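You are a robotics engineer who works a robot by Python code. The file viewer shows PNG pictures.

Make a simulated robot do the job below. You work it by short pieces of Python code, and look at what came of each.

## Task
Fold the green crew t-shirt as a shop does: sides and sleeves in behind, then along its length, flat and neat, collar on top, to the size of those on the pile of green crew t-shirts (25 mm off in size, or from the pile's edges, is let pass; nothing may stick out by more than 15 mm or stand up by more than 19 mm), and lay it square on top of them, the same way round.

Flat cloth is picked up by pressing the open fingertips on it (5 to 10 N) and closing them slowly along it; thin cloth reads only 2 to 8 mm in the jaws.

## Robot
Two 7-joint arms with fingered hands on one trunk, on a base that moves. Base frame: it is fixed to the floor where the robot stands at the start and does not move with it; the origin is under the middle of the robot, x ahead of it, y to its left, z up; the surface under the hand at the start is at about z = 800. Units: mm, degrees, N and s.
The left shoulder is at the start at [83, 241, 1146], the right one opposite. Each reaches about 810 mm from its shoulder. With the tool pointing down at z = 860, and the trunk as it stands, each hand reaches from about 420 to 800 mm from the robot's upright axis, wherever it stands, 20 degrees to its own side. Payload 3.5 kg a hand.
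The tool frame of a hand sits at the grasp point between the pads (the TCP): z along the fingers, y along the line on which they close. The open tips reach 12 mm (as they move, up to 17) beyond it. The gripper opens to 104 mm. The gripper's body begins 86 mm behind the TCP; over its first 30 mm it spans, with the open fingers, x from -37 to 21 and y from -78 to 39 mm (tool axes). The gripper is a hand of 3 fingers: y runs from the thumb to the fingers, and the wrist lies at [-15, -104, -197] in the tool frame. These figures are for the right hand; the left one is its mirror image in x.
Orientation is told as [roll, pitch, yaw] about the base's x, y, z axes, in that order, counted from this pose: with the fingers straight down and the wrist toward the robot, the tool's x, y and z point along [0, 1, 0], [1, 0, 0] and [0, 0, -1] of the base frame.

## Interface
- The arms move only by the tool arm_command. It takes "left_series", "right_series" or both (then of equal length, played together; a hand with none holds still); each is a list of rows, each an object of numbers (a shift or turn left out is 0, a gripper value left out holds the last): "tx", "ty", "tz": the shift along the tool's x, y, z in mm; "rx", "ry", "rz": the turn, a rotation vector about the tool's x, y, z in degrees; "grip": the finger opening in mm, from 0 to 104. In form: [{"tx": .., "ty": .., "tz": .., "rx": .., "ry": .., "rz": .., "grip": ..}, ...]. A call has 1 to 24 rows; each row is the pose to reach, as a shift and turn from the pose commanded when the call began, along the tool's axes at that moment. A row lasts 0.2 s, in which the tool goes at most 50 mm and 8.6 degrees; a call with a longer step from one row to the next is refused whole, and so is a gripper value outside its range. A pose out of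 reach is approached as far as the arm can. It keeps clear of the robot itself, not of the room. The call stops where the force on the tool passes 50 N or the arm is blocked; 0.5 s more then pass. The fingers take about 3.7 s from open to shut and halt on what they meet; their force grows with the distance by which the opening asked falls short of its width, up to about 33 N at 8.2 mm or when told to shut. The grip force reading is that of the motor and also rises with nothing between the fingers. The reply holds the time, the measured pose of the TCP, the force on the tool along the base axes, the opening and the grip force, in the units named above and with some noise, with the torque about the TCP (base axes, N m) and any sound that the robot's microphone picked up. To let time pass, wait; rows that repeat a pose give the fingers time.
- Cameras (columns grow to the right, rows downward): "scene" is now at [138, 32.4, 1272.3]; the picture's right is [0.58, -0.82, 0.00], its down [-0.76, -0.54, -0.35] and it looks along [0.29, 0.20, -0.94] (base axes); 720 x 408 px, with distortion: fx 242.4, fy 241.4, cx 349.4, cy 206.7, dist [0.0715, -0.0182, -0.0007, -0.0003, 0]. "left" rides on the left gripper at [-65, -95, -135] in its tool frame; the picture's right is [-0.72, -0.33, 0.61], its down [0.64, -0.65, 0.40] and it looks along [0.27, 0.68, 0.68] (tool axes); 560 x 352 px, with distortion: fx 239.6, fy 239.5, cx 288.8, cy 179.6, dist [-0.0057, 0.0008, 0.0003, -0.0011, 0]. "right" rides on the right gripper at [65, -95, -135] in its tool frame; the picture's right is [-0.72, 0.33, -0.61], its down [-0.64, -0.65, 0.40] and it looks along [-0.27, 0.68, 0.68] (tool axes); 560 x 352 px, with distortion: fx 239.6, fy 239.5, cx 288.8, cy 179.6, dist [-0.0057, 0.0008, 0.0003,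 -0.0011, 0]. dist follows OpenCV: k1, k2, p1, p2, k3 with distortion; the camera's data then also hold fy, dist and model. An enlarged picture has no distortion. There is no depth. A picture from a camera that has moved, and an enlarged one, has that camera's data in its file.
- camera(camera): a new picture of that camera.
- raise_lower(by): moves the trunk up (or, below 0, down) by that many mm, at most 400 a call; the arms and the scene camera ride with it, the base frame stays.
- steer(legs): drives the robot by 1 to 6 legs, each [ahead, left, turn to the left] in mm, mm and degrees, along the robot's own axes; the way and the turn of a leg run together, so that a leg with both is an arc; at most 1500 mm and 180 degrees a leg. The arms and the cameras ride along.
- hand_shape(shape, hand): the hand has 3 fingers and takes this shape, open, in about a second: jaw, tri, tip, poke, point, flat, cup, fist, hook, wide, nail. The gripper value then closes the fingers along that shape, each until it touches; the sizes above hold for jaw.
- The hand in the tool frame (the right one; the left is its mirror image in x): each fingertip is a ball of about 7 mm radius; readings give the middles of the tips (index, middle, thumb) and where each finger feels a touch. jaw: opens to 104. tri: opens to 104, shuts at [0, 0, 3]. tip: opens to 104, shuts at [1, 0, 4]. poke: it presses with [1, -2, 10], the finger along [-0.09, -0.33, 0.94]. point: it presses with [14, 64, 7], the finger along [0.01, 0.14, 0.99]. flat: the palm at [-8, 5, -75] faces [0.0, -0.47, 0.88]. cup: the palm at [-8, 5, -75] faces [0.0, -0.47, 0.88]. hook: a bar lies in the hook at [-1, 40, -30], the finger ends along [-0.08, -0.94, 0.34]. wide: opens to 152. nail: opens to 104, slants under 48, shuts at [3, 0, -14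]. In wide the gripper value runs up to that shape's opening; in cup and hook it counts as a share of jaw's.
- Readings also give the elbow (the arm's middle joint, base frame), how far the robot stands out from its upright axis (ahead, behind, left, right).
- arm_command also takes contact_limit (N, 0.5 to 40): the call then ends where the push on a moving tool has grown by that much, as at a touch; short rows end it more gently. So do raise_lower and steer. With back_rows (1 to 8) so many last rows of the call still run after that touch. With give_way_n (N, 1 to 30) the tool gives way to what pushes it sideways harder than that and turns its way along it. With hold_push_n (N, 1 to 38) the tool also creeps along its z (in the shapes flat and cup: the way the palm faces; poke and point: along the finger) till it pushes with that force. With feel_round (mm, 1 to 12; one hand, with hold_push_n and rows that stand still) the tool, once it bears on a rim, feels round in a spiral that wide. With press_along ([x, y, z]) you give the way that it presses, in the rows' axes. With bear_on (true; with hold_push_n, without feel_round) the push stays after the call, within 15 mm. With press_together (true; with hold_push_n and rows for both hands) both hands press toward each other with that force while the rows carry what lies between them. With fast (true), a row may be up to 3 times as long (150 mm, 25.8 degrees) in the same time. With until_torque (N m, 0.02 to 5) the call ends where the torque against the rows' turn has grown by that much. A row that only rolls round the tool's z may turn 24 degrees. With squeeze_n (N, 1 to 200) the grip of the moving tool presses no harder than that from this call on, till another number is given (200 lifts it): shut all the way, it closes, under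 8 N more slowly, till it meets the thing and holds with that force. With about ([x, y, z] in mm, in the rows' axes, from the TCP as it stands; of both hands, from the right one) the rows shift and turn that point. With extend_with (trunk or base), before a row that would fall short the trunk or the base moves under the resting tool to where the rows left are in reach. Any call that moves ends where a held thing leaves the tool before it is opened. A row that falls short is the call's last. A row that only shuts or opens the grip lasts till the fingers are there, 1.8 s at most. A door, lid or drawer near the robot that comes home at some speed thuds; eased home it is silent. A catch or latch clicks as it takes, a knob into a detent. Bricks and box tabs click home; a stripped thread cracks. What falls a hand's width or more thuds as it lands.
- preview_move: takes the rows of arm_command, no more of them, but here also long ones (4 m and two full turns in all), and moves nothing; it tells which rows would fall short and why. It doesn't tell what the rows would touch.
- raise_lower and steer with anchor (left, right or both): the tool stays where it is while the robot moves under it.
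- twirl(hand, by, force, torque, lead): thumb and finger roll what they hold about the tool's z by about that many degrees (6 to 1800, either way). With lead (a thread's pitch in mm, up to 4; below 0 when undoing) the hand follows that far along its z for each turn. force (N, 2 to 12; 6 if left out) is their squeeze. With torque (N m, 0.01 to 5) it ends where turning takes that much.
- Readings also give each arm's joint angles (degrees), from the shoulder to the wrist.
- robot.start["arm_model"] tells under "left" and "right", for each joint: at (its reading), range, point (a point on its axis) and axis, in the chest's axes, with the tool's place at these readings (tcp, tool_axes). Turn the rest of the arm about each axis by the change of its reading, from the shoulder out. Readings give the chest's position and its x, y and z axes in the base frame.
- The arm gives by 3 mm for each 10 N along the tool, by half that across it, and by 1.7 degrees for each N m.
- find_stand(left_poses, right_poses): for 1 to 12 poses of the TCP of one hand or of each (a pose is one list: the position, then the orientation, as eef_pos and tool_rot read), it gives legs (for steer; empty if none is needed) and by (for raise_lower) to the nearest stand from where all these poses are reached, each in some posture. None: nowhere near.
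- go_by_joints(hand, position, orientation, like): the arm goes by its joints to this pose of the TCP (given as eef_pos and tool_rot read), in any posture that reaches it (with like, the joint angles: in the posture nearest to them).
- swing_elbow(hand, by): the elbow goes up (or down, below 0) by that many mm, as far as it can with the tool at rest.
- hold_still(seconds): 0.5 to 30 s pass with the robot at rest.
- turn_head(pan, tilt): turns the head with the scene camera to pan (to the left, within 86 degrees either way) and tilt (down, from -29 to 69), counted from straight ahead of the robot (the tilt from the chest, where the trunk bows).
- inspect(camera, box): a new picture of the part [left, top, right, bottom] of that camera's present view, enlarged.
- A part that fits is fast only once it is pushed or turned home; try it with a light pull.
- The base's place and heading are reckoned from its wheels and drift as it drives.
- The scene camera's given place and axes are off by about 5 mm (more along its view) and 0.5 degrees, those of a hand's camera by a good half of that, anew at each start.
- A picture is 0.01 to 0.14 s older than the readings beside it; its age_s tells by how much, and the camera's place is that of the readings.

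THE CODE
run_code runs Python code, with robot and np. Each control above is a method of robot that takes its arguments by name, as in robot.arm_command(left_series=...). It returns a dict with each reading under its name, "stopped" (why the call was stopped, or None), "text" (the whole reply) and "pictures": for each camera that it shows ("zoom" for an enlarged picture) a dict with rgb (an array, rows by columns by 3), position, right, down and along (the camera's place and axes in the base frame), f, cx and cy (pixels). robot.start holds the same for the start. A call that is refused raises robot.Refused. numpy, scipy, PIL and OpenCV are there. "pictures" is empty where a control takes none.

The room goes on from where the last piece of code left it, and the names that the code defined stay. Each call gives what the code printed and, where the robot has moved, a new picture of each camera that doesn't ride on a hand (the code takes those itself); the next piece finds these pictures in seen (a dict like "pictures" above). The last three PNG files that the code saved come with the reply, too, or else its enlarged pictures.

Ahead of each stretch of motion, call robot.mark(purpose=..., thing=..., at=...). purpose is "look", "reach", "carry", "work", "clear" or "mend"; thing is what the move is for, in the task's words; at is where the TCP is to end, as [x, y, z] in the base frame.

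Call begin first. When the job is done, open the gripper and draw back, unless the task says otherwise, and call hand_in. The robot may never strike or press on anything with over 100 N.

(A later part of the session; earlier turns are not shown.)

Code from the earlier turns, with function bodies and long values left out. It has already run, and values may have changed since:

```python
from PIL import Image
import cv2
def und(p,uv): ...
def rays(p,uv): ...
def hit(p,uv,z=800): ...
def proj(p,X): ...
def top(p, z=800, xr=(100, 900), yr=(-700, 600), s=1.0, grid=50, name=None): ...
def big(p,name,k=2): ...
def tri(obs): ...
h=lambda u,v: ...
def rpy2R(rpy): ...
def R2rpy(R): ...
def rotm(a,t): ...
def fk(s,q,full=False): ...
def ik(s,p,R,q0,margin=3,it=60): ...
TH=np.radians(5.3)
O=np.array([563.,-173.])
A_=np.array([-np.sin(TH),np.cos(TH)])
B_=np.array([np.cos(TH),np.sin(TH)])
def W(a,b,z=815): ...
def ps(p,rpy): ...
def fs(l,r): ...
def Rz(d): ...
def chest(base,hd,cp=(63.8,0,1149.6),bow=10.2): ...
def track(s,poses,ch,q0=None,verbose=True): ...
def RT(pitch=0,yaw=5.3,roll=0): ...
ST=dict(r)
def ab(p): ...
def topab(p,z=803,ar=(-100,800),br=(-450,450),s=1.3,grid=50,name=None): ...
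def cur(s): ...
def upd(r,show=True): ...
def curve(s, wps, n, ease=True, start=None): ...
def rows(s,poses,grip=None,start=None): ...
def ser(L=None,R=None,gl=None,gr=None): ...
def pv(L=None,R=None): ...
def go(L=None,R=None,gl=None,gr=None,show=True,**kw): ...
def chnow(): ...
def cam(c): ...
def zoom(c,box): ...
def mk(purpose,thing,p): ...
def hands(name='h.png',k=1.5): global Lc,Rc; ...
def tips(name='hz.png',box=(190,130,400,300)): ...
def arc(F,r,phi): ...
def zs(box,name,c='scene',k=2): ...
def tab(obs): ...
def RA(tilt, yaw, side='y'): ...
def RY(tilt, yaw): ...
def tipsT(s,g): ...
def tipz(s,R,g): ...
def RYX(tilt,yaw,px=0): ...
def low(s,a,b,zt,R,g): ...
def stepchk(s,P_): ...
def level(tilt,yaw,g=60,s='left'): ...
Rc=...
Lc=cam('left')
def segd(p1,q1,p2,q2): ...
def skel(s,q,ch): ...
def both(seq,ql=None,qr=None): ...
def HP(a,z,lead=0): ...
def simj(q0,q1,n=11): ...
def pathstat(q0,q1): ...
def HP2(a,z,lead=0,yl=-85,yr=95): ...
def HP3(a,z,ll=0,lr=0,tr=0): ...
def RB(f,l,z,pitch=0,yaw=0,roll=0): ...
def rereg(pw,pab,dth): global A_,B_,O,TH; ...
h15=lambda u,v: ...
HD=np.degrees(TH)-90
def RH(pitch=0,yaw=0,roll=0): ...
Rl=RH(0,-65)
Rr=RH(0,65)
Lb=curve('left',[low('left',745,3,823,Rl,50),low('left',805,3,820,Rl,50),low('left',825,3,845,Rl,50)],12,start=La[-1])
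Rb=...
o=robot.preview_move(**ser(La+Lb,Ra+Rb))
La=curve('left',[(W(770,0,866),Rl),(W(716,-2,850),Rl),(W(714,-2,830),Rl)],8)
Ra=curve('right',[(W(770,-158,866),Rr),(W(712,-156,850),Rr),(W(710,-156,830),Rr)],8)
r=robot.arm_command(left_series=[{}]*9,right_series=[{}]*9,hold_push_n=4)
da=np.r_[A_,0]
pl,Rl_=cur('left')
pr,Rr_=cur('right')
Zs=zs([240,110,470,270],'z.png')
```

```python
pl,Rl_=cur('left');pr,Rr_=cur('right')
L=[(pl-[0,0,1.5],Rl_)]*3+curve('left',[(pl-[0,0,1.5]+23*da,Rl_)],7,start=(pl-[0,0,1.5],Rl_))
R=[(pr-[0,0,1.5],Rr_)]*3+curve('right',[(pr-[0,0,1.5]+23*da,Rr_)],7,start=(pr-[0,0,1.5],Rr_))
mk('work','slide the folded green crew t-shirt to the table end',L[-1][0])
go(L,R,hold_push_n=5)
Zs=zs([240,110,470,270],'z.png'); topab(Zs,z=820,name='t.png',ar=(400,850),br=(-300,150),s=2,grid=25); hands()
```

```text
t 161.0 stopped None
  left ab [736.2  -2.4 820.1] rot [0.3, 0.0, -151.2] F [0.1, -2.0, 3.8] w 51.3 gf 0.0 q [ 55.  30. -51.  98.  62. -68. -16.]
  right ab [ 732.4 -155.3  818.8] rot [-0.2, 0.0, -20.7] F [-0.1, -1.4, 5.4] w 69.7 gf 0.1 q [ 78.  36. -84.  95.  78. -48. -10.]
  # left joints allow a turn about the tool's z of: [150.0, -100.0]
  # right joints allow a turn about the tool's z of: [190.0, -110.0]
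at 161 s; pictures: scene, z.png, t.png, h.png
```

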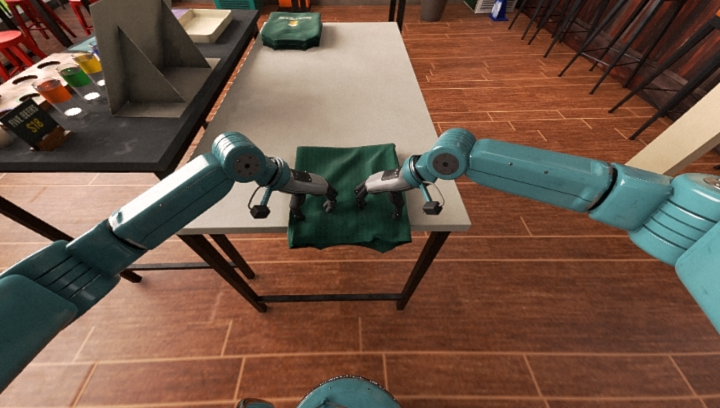

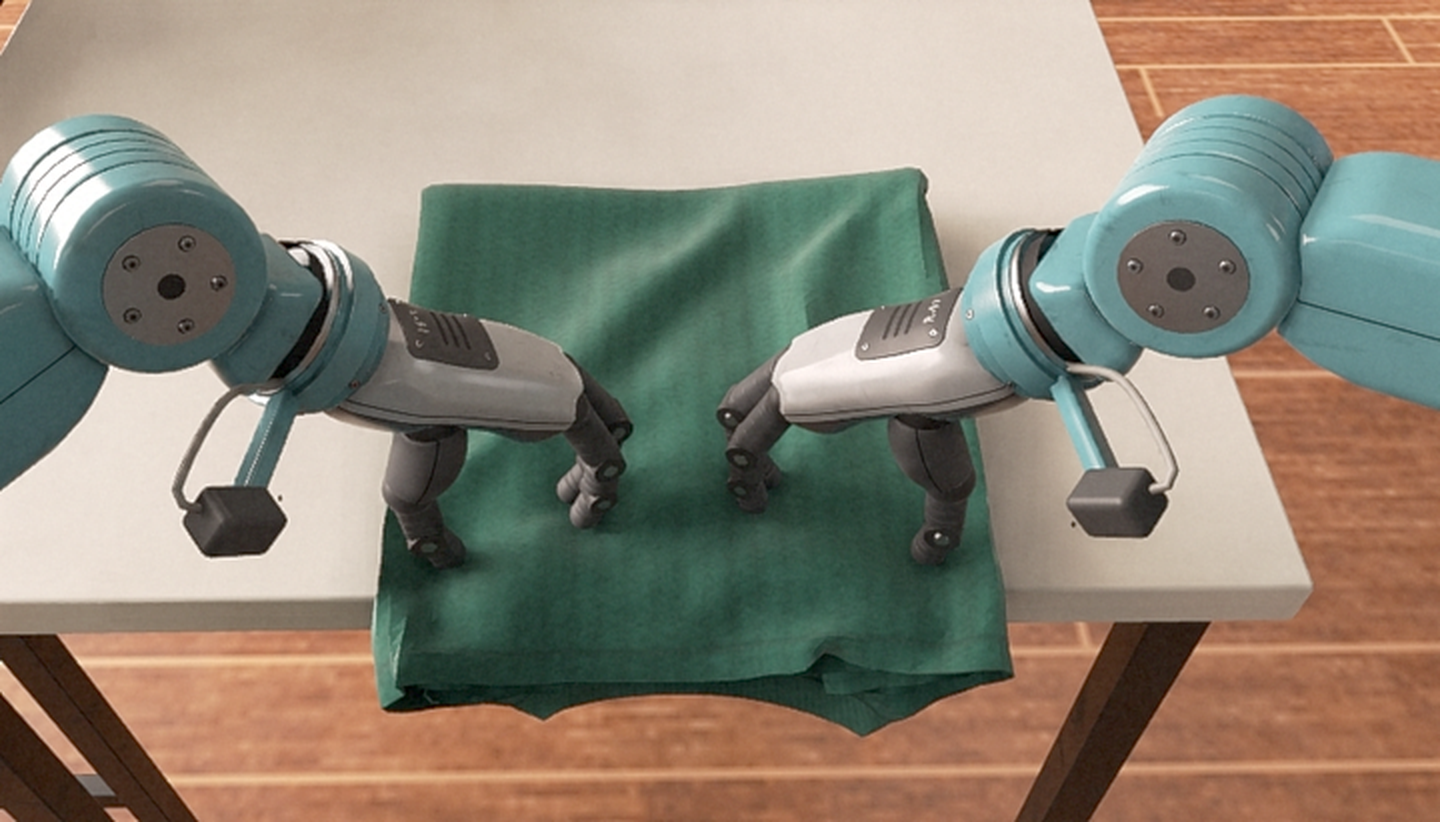

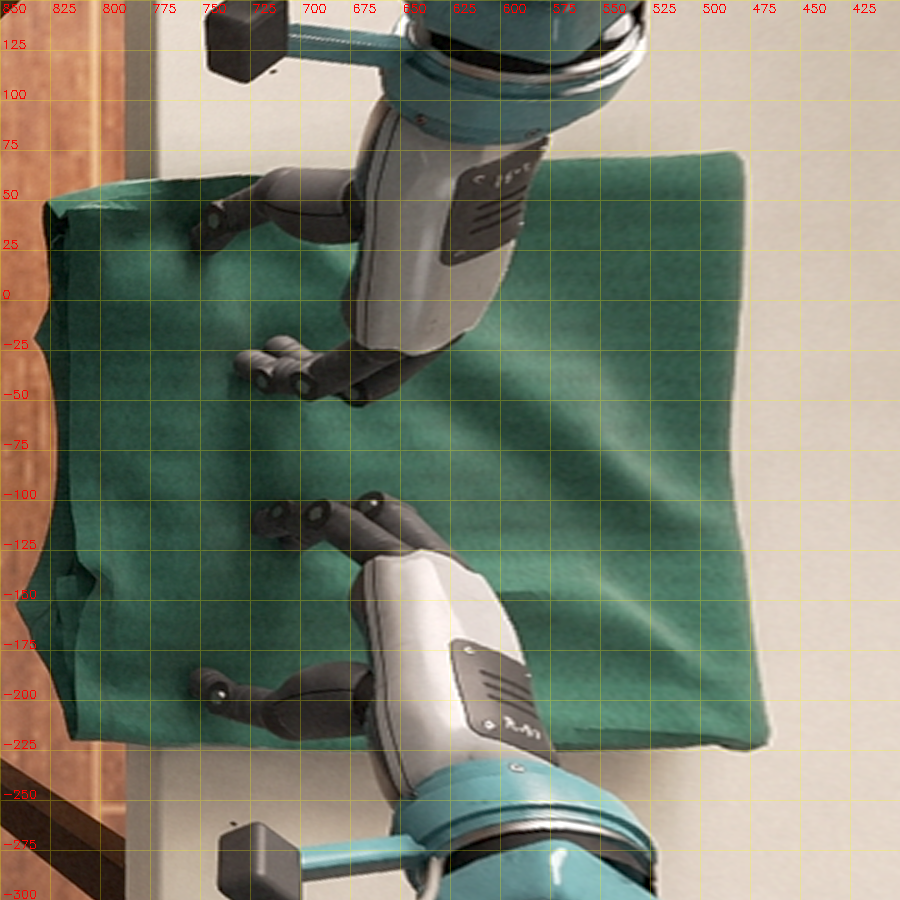

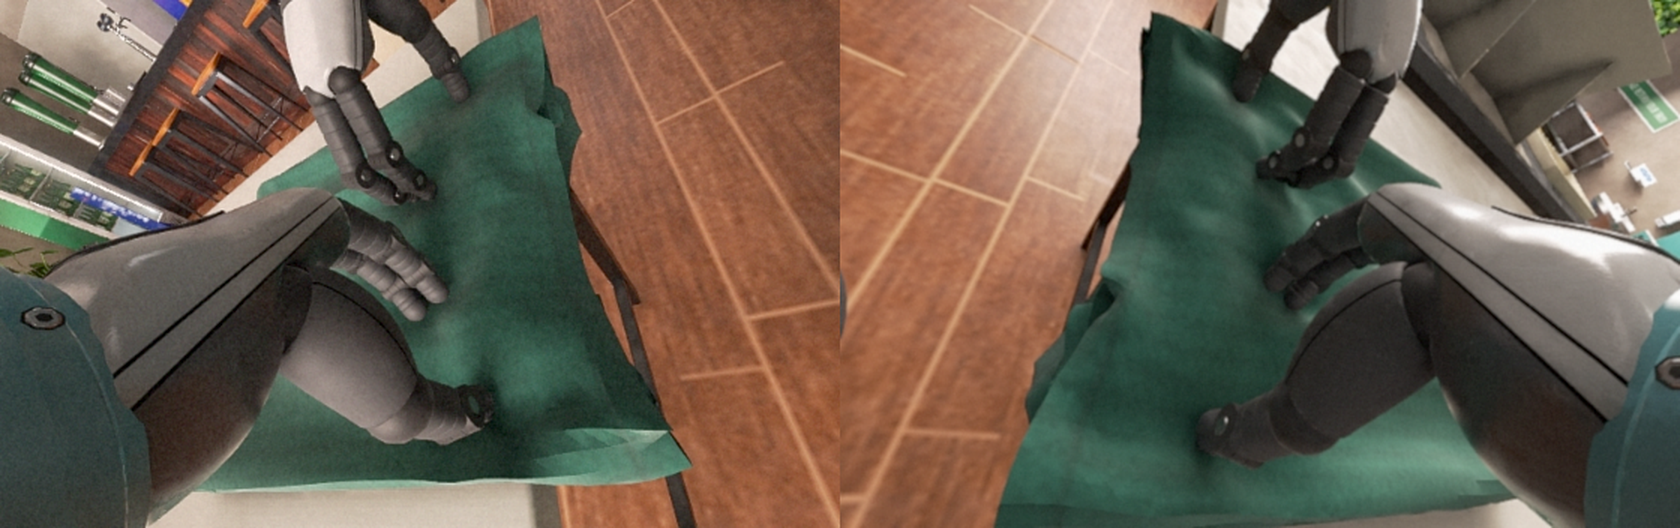

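```python
def bythumb(a,b,z,R,g): return (W(a,b,z)-R@np.array([0,-(g/2+7.5),3.]),R)
ch=chnow()
for pit,yw in [(-65,20),(-60,25)]:
    Rl=RH(pit,-yw);Rr=RH(pit,yw)
    seq=[(ch,(W(760,5,880),RH(-10,-58)),(W(760,-165,880),RH(-10,58))),(ch,(W(830,20,860),RH(pit/2,-40)),(W(830,-185,860),RH(pit/2,40))),(ch,bythumb(850,45,755,Rl,90),bythumb(850,-212,755,Rr,90)),(ch,bythumb(781,26,755,Rl,90),bythumb(781,-194,755,Rr,90)),(ch,bythumb(781,26,800,Rl,12),bythumb(781,-194,800,Rr,12))]
    both(seq)
    L=curve('left',[(W(740,-2,850),RH(0,-65))]+[s[1] for s in seq[:3]],18);R=curve('right',[(W(736,-155,850),RH(0,65))]+[s[2] for s in seq[:3]],18)
    print(stepchk('left',L))
    o=robot.preview_move(**ser(L+[seq[3][1],seq[4][1]],R+[seq[3][2],seq[4][2]])); print(o['text'])
```

```text
[760.   5. 880.] L 0 [ 50  38 -44 115  60 -65  -3] R 0 [ 78  48 -80 114  67 -43   9] gap 170 elb [990. 333. 967.] [ 967. -527. 1066.]
[830.  20. 860.] L 0 [  8  45 -31 138  17 -38  21] R 0 [ 32  61 -60 137  -4 -33  57] gap 205 elb [1149.  365.  921.] [1097. -569.  994.]
[832.  38. 804.] L 0 [-21   7 -11 111 -15  24  15] R 0 [  -6   35  -40  110 -121  -37  137] gap 233 elb [1296.  193.  874.] [1224. -477.  893.]
[763.  19. 804.] L 0 [ -8   4 -14 102 -16  19  16] R 0 [   5   29  -40  102 -119  -31  137] gap 196 elb [1232.  180.  851.] [1176. -446.  871.]
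[778.  25. 814.] L 0 [-11   6 -13 107 -16  18  16] R 0 [   1   30  -38  106 -118  -30  135] gap 207 elb [1248.  187.  855.] [1192. -454.  876.]
(np.float64(18.11002438268715), np.float64(6.7917746943466595))
every row is in reach
left fingertips at the last pose, as now bent (base frame): [[486.0, 563.0, 839.0], [502.0, 560.0, 839.0], [500.0, 590.0, 781.0]]
right fingertips at the last pose, as now bent (base frame): [[293.0, 546.0, 848.0], [278.0, 540.0, 848.0], [273.0, 578.0, 771.0]]
[760.   5. 880.] L 0 [ 50  38 -44 115  60 -65  -3] R 0 [ 78  48 -80 114  67 -43   9] gap 170 elb [990. 333. 967.] [ 967. -527. 1066.]
[830.  20. 860.] L 0 [ 11  45 -32 138  18 -42  22] R 0 [ 37  61 -63 137   0 -36  55] gap 205 elb [1138.  366.  923.] [1086. -570. 1001.]
[829.  35. 802.] L 0 [-18  15 -15 114 -14  15  19] R 0 [  -5   39  -39  114 -116  -29  135] gap 237 elb [1281.  233.  875.] [1217. -492.  902.]
[760.  16. 802.] L 0 [ -5  13 -18 105 -14  10  21] R 0 [   6   31  -39  105 -113  -22  135] gap 200 elb [1215.  221.  852.] [1169. -460.  878.]
[777.  24. 813.] L 0 [ -8  14 -17 110 -14   9  22] R 0 [   2   33  -36  110 -112  -21  133] gap 217 elb [1232.  231.  858.] [1187. -469.  884.]
(np.float64(18.216930276768146), np.float64(6.152979714045912))
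every row is in reach
left fingertips at the last pose, as now bent (base frame): [[484.0, 561.0, 837.0], [499.0, 556.0, 837.0], [501.0, 591.0, 782.0]]
right fingertips at the last pose, as now bent (base frame): [[296.0, 544.0, 845.0], [282.0, 536.0, 845.0], [271.0, 580.0, 772.0]]
at 161 s; pictures: scene
```

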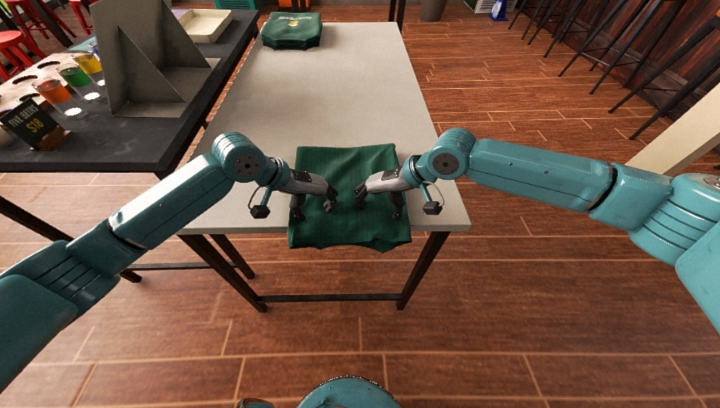

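```python
pit,yw=-56,20
Rl=RH(pit,-yw);Rr=RH(pit,yw)
pl,Rl_=cur('left');pr,Rr_=cur('right')
L=curve('left',[(pl+[0,0,28],Rl_),(W(775,8,880),RH(-10,-56)),(W(835,25,858),RH(pit/2,-38)),bythumb(852,48,757,Rl,88)],19)
R=curve('right',[(pr+[0,0,28],Rr_),(W(775,-170,880),RH(-10,56)),(W(835,-190,858),RH(pit/2,38)),bythumb(852,-216,757,Rr,88)],19)
print(stepchk('left',L),stepchk('right',R))
for s,Pp in(('left',L),('right',R)):
    print(s,[tuple(ab(p+R_@np.array([0,-51,3.]))[[0,2]].round()) for p,R_ in Pp[5:]])
    print(s,[tuple(ab(p+R_@np.array([0,51,3.]))[[0,2]].round()) for p,R_ in Pp[5:]])
o=robot.preview_move(**ser(L,R)); print(o['text'].split('\n')[0])
```

```text
(np.float64(16.796559375793603), np.float64(5.784089985849375)) (np.float64(16.960649309006612), np.float64(5.860242087284632))
left [(np.float64(795.0), np.float64(868.0)), (np.float64(809.0), np.float64(867.0)), (np.float64(826.0), np.float64(861.0)), (np.float64(843.0), np.float64(854.0)), (np.float64(858.0), np.float64(846.0)), (np.float64(867.0), np.float64(837.0)), (np.float64(869.0), np.float64(827.0)), (np.float64(868.0), np.float64(817.0)), (np.float64(866.0), np.float64(805.0)), (np.float64(864.0), np.float64(794.0)), (np.float64(861.0), np.float64(783.0)), (np.float64(858.0), np.float64(773.0)), (np.float64(855.0), np.float64(765.0)), (np.float64(852.0), np.float64(757.0))]
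left [(np.float64(741.0), np.float64(884.0)), (np.float64(751.0), np.float64(887.0)), (np.float64(764.0), np.float64(888.0)), (np.float64(778.0), np.float64(887.0)), (np.float64(790.0), np.float64(884.0)), (np.float64(797.0), np.float64(881.0)), (np.float64(798.0), np.float64(878.0)), (np.float64(799.0), np.float64(875.0)), (np.float64(799.0), np.float64(870.0)), (np.float64(799.0), np.float64(864.0)), (np.float64(799.0), np.float64(858.0)), (np.float64(799.0), np.float64(852.0)), (np.float64(799.0), np.float64(847.0)), (np.float64(798.0), np.float64(842.0))]
right [(np.float64(793.0), np.float64(868.0)), (np.float64(807.0), np.float64(867.0)), (np.float64(824.0), np.float64(862.0)), (np.float64(841.0), np.float64(855.0)), (np.float64(857.0), np.float64(847.0)), (np.float64(867.0), np.float64(837.0)), (np.float64(869.0), np.float64(828.0)), (np.float64(868.0), np.float64(817.0)), (np.float64(867.0), np.float64(806.0)), (np.float64(865.0), np.float64(794.0)), (np.float64(862.0), np.float64(783.0)), (np.float64(858.0), np.float64(773.0)), (np.float64(855.0), np.float64(765.0)), (np.float64(852.0), np.float64(757.0))]
right [(np.float64(739.0), np.float64(883.0)), (np.float64(750.0), np.float64(887.0)), (np.float64(762.0), np.float64(888.0)), (np.float64(776.0), np.float64(887.0)), (np.float64(789.0), np.float64(885.0)), (np.float64(797.0), np.float64(882.0)), (np.float64(799.0), np.float64(879.0)), (np.float64(799.0), np.float64(875.0)), (np.float64(800.0), np.float64(870.0)), (np.float64(800.0), np.float64(864.0)), (np.float64(800.0), np.float64(858.0)), (np.float64(800.0), np.float64(852.0)), (np.float64(799.0), np.float64(847.0)), (np.float64(798.0), np.float64(842.0))]
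every row is in reach
at 161 s; pictures: scene
```

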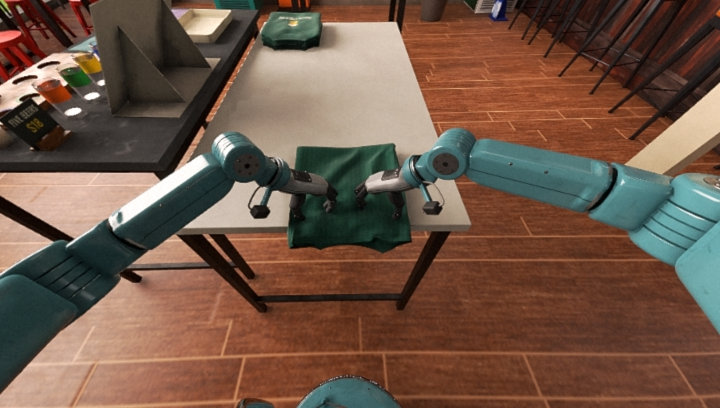

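```python
mk('reach','shoulder corners of the folded green crew t-shirt',L[-1][0])
go(L,R,[52,52,52]+list(np.linspace(57,92,8))+[92]*8,[70,70,70]+list(np.linspace(73,92,8))+[92]*8)
hands()
Zs=zs([260,150,450,280],'z.png')
print(ST['chest position'])
```

```text
t 165.3 stopped None
  left ab [828.   39.2 799.1] rot [-0.3, -56.1, -105.9] F [-1.4, -0.8, -2.0] w 94.3 gf 0.1 q [-21.  10. -13. 117. -20.   9.  21.]
  right ab [ 828.5 -206.9  799.1] rot [0.4, -55.8, -66.8] F [0.6, -0.5, -0.2] w 92.0 gf 0.0 q [ -0.  42. -48. 117. -93. -37. 115.]
  # left joints allow a turn about the tool's z of: [270.0, -10.0]
  # right joints allow a turn about the tool's z of: [100.0, -270.0]
[366.8, 979.7, 1149.6]
at 165 s; pictures: scene, h.png, z.png
```

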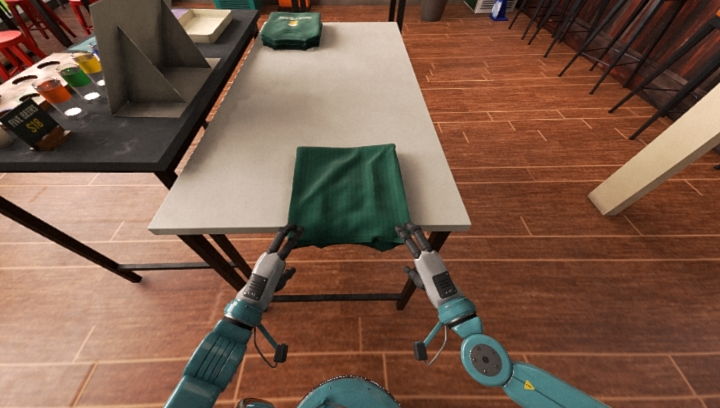

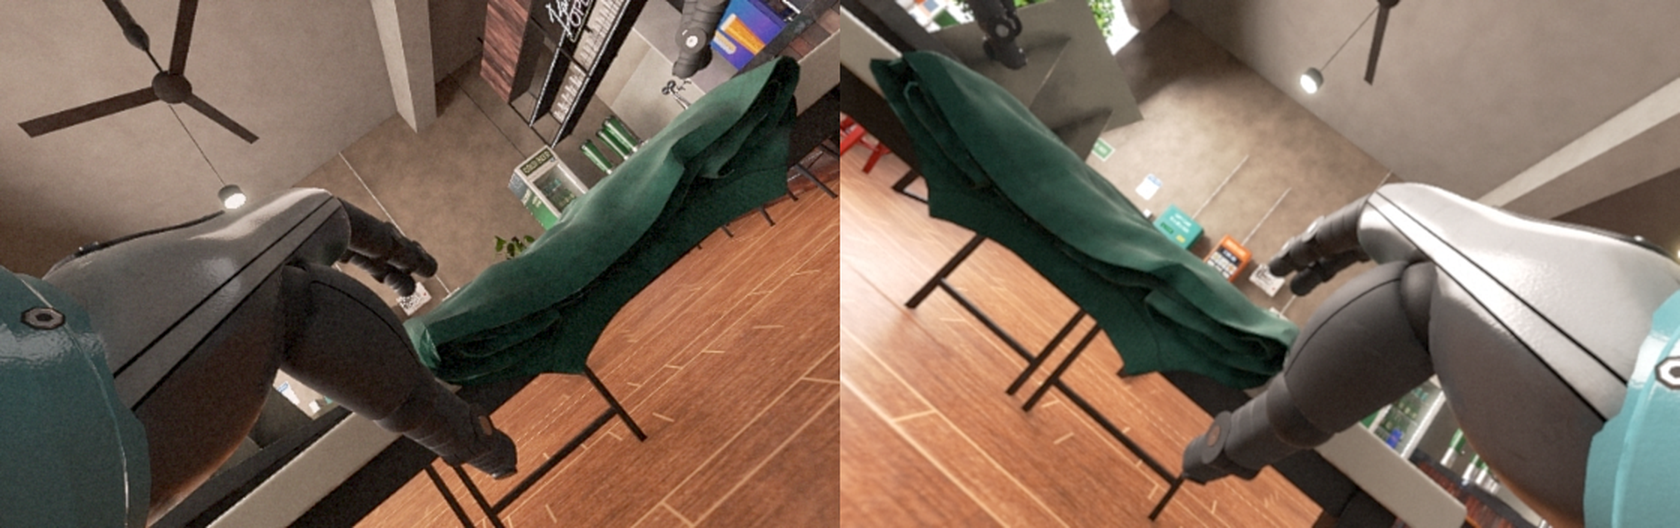

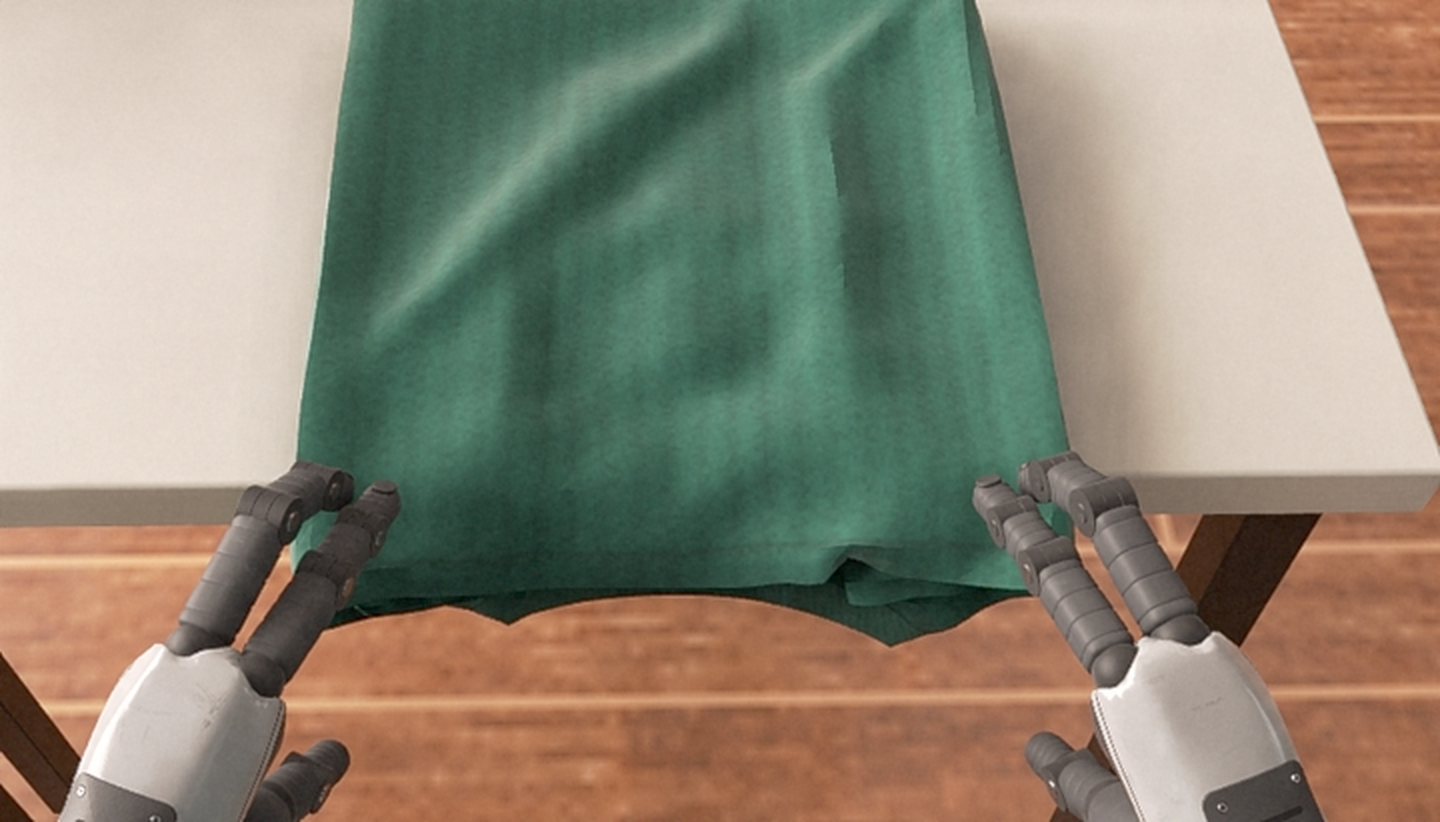

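```python
print('far tip',tab([(Lc,h15(585,373)),(Rc,h15(930-840,215))]))
print('near tip',tab([(Lc,h15(787,195)),(Rc,h15(1125-840,377))]))
print('far corner',tab([(Lc,h15(455,386)),(Rc,h15(872-840,62))]))
print('near corner',tab([(Lc,h15(797,62)),(Rc,h15(1288-840,368))]))
print('hem notch',tab([(Lc,h15(680,160)),(Rc,h15(1160-840,275)),(Zs,h(850,560))]))
def front(p,a=800,br=(-280,120),zr=(720,880),s=3):
    bs=np.arange(br[1],br[0],-1/s); zz=np.arange(zr[1],zr[0],-1/s)
    Bb,Z=np.meshgrid(bs,zz)
    X=O[0]+a*A_[0]+Bb*B_[0]; Y=O[1]+a*A_[1]+Bb*B_[1]
    uv=proj(p,np.stack([X.ravel(),Y.ravel(),Z.ravel()],1)).reshape(X.shape+(2,)).astype(np.float32)
    im=np.ascontiguousarray(cv2.remap(p['rgb'],uv[...,0],uv[...,1],cv2.INTER_CUBIC)); im=(255*(im/255.)**0.55).astype(np.uint8)
    ov=im.copy()
    for z in range(zr[0],zr[1],20): r_=int((zr[1]-z)*s); cv2.line(ov,(0,r_),(im.shape[1],r_),(255,255,0),1); cv2.putText(ov,str(z),(2,r_-2),0,0.45,(255,0,0),2)
    for b in range(br[0],br[1],20): c=int((br[1]-b)*s); cv2.line(ov,(c,0),(c,im.shape[0]),(255,255,0),1); cv2.putText(ov,str(b),(c+2,12),0,0.45,(255,0,0),2)
    return cv2.addWeighted(ov,0.45,im,0.55,0)
Image.fromarray(np.vstack([front(Lc,805),front(Rc,805)])).save('t.png')
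Image.fromarray(np.vstack([front(Lc,764,br=(-400,200),s=2),front(Rc,764,br=(-400,200),s=2)])).save('t2.png')
```

```text
far tip (array([793., -10., 737.]), [0.1, 0.1])
near tip (array([ 805., -162.,  742.]), [2.0, 2.0])
far corner (array([824.,  49., 782.]), [3.7, 3.7])
near corner (array([ 807., -227.,  797.]), [1.1, 1.1])
hem notch (array([ 793., -140.,  795.]), [1.7, 4.3, 3.3])
at 165 s; pictures: t.png, t2.png
```

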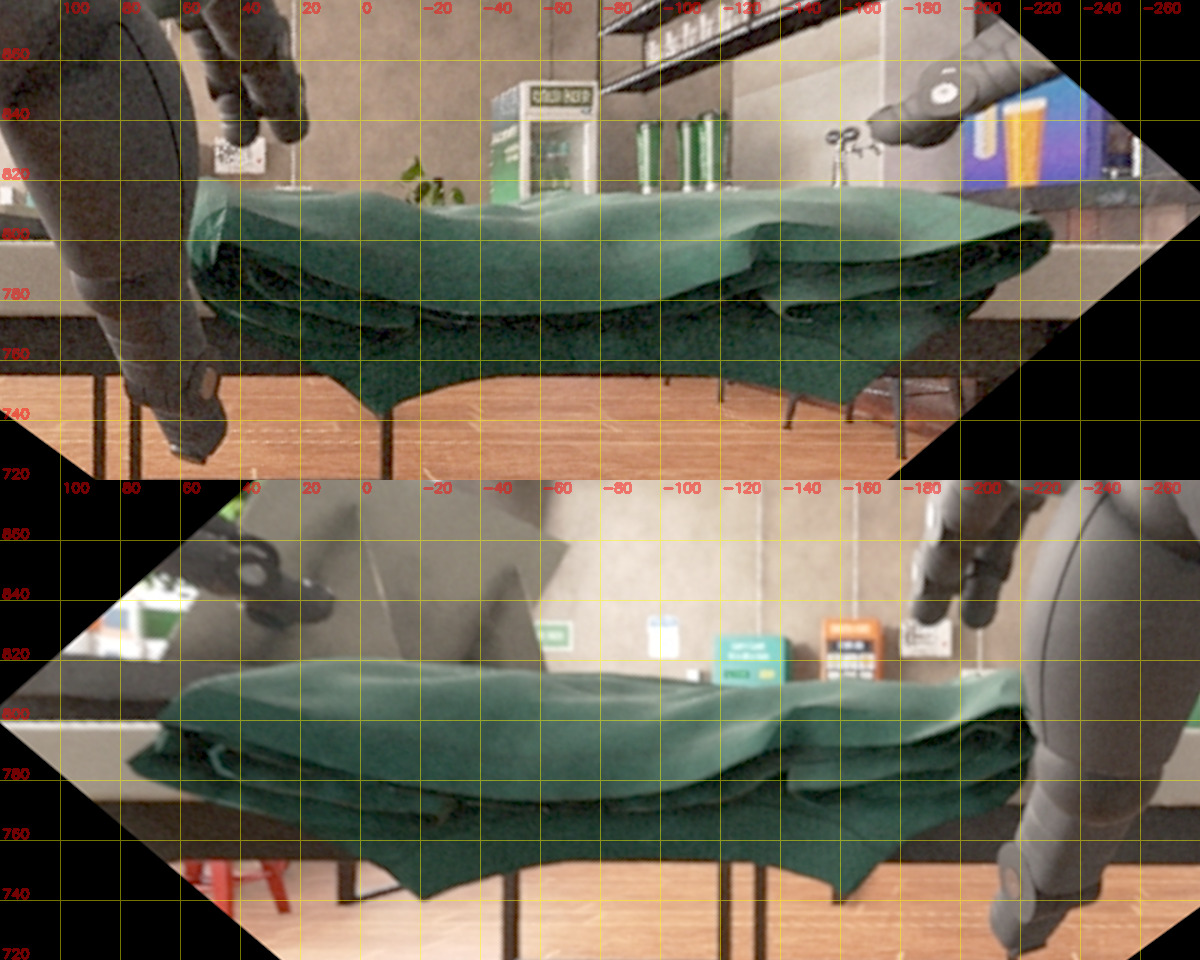

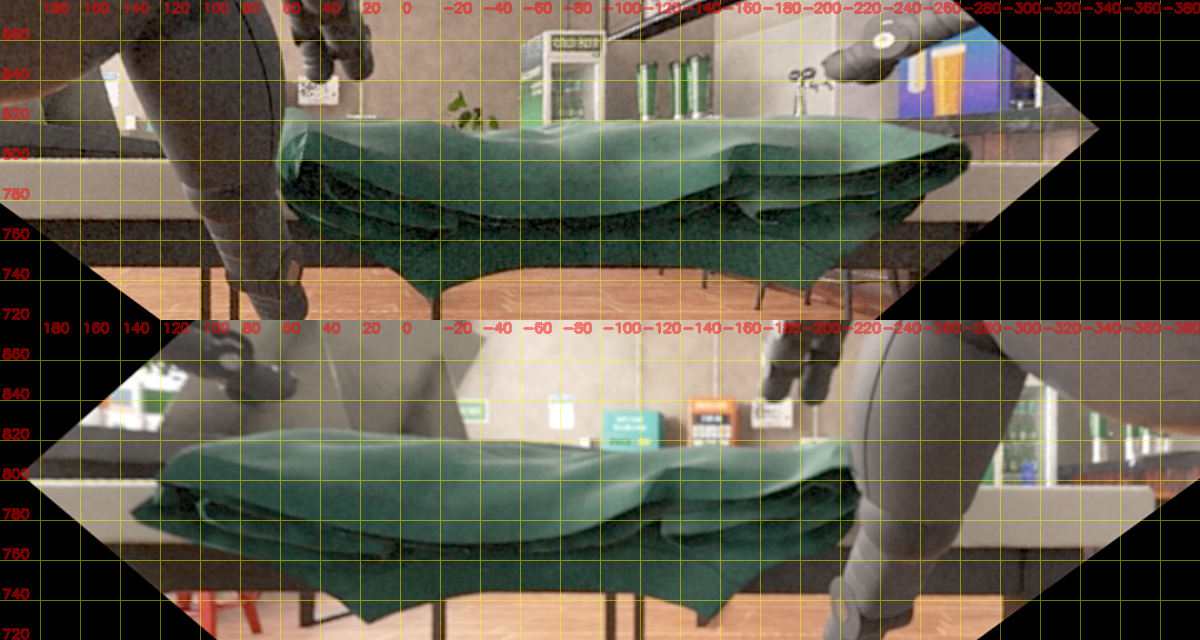

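```python
pit,yw=-72,18
Rl=RH(pit,-yw);Rr=RH(pit,yw)
L=curve('left',[bythumb(835,42,738,Rl,101),bythumb(773,27,735,Rl,101)],10)
R=curve('right',[bythumb(835,-212,738,Rr,101),bythumb(773,-198,735,Rr,101)],10)
print([tuple(ab(p+R_@np.array([0,56,3.]))[[0,2]].round().tolist()) for p,R_ in L])
o=robot.preview_move(**ser(L,R)); print(o['text'].split('\n')[0])
if 'every row' in o['text']:
    mk('reach','shoulder corners of the folded green crew t-shirt',L[-1][0])
    go(L,R,101,101)
    hands()
    Zs=zs([260,150,450,280],'z.png')
    for s in('left','right'):
        p,R_=cur(s); print(s,ab(p+np.array(ST[s+'_fingertips'])@R_.T).round())
```

```text
[(798.0, 844.0), (799.0, 845.0), (801.0, 846.0), (801.0, 846.0), (797.0, 846.0), (787.0, 845.0), (774.0, 844.0), (761.0, 844.0), (749.0, 843.0), (739.0, 843.0)]
every row is in reach
t 167.7 stopped None
  left ab [758.5  21.7 791.4] rot [0.2, -71.8, -104.5] F [-0.6, -0.6, -3.1] w 98.2 gf 0.2 q [ -6.  -1. -10.  92. -16.  34.  13.]
  right ab [ 758.2 -192.3  791.5] rot [0.0, -72.0, -67.9] F [-0.5, -0.8, -0.1] w 96.4 gf 0.1 q [  15.   32.  -56.   91. -118.  -51.  142.]
  # left joints allow a turn about the tool's z of: [90.0, 0.0]
  # right joints allow a turn about the tool's z of: [110.0, -270.0]
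left [[740.  10. 845.]
 [734.  26. 844.]
 [774.  26. 735.]]
right [[ 740. -180.  845.]
 [ 734. -196.  845.]
 [ 774. -198.  737.]]
at 168 s; pictures: scene, h.png, z.png
```

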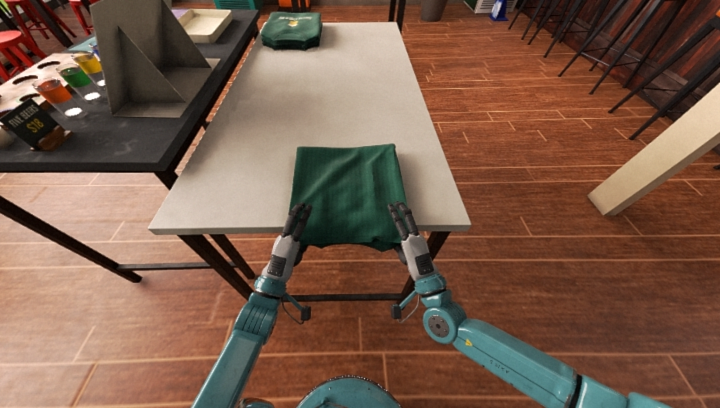

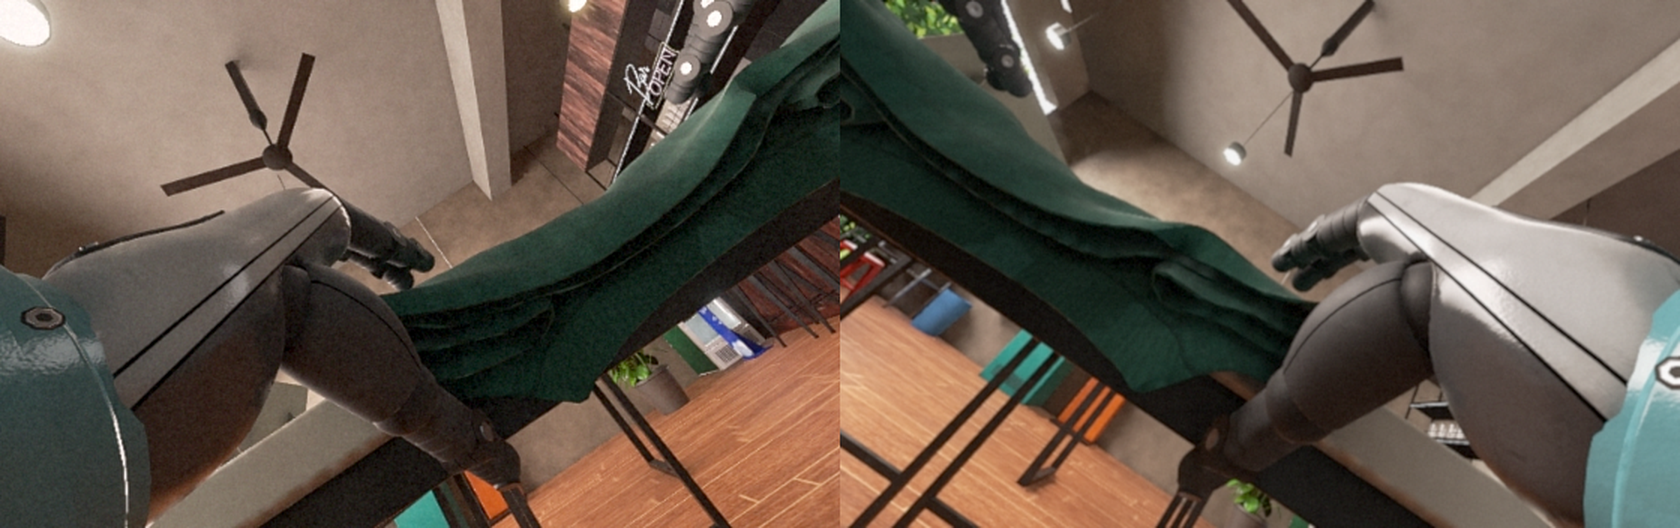

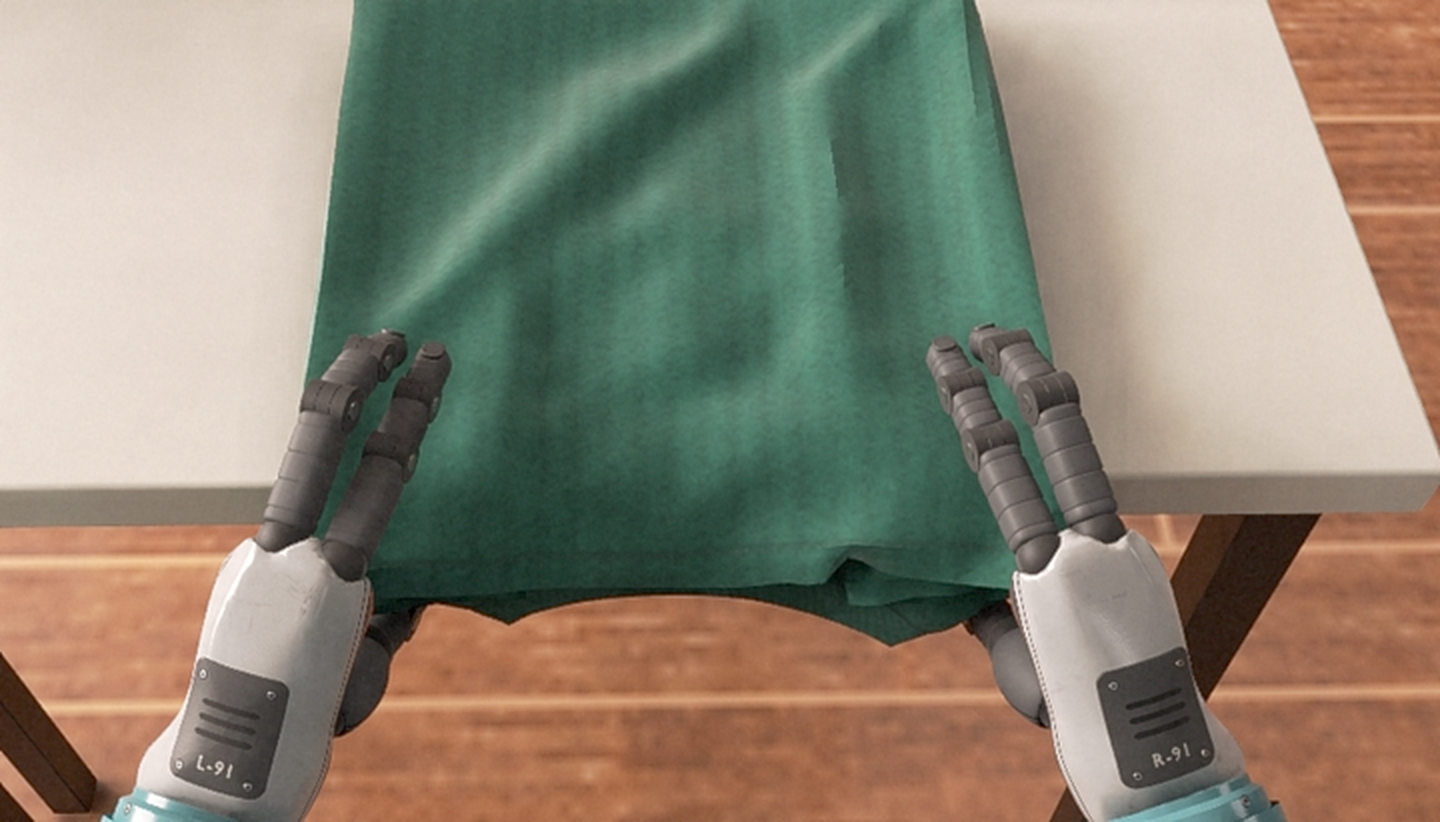

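```python
gs=list(np.linspace(96,20,15))
L=[];R=[]
for g in gs:
    z=np.interp(g,[20,72,101],[797,762,735]); a=np.interp(g,[20,72,101],[784,780,773])
    L.append(bythumb(a,27,z,Rl,g));R.append(bythumb(a,-198,z,Rr,g))
L+=[(L[-1][0]+[0,0,-1],Rl)]*2;R+=[(R[-1][0]+[0,0,-1],Rr)]*2
gs+=[14,0]
mk('work','clamp the shoulder corners of the folded green crew t-shirt',L[-1][0])
go(L,R,gs,gs,squeeze_n=20)
hands()
Zs=zs([260,150,450,280],'z.png')
for s in('left','right'):
    p,R_=cur(s); print(s,ST[s+'_fingertips'],ab(p+np.array(ST[s+'_fingertips'])@R_.T).round())
```

```text
t 172.4 stopped None
  left ab [781.7  26.3 813.5] rot [0.3, -71.8, -104.1] F [-0.7, -1.8, -2.6] w 9.7 gf 19.8 q [-11.   0. -10. 101. -16.  30.  13.]
  right ab [ 781.8 -197.5  813.8] rot [0.0, -72.0, -67.9] F [-0.3, -1.0, 0.2] w 9.4 gf 20.0 q [  10.   35.  -52.  100. -116.  -49.  137.]
  # left joints allow a turn about the tool's z of: [90.0, 0.0]
  # right joints allow a turn about the tool's z of: [110.0, -260.0]
left [[-5.2, 10.3, 4.5], [10.4, 10.1, 3.2], [-2.2, -10.3, 1.3]] [[776.  19. 822.]
 [773.  34. 822.]
 [784.  25. 803.]]
right [[6.8, 8.3, 2.7], [-10.9, 10.2, 3.0], [1.3, -8.2, 1.4]] [[ 779. -189.  821.]
 [ 773. -206.  823.]
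 [ 783. -197.  806.]]
at 173 s; pictures: scene, h.png, z.png
```

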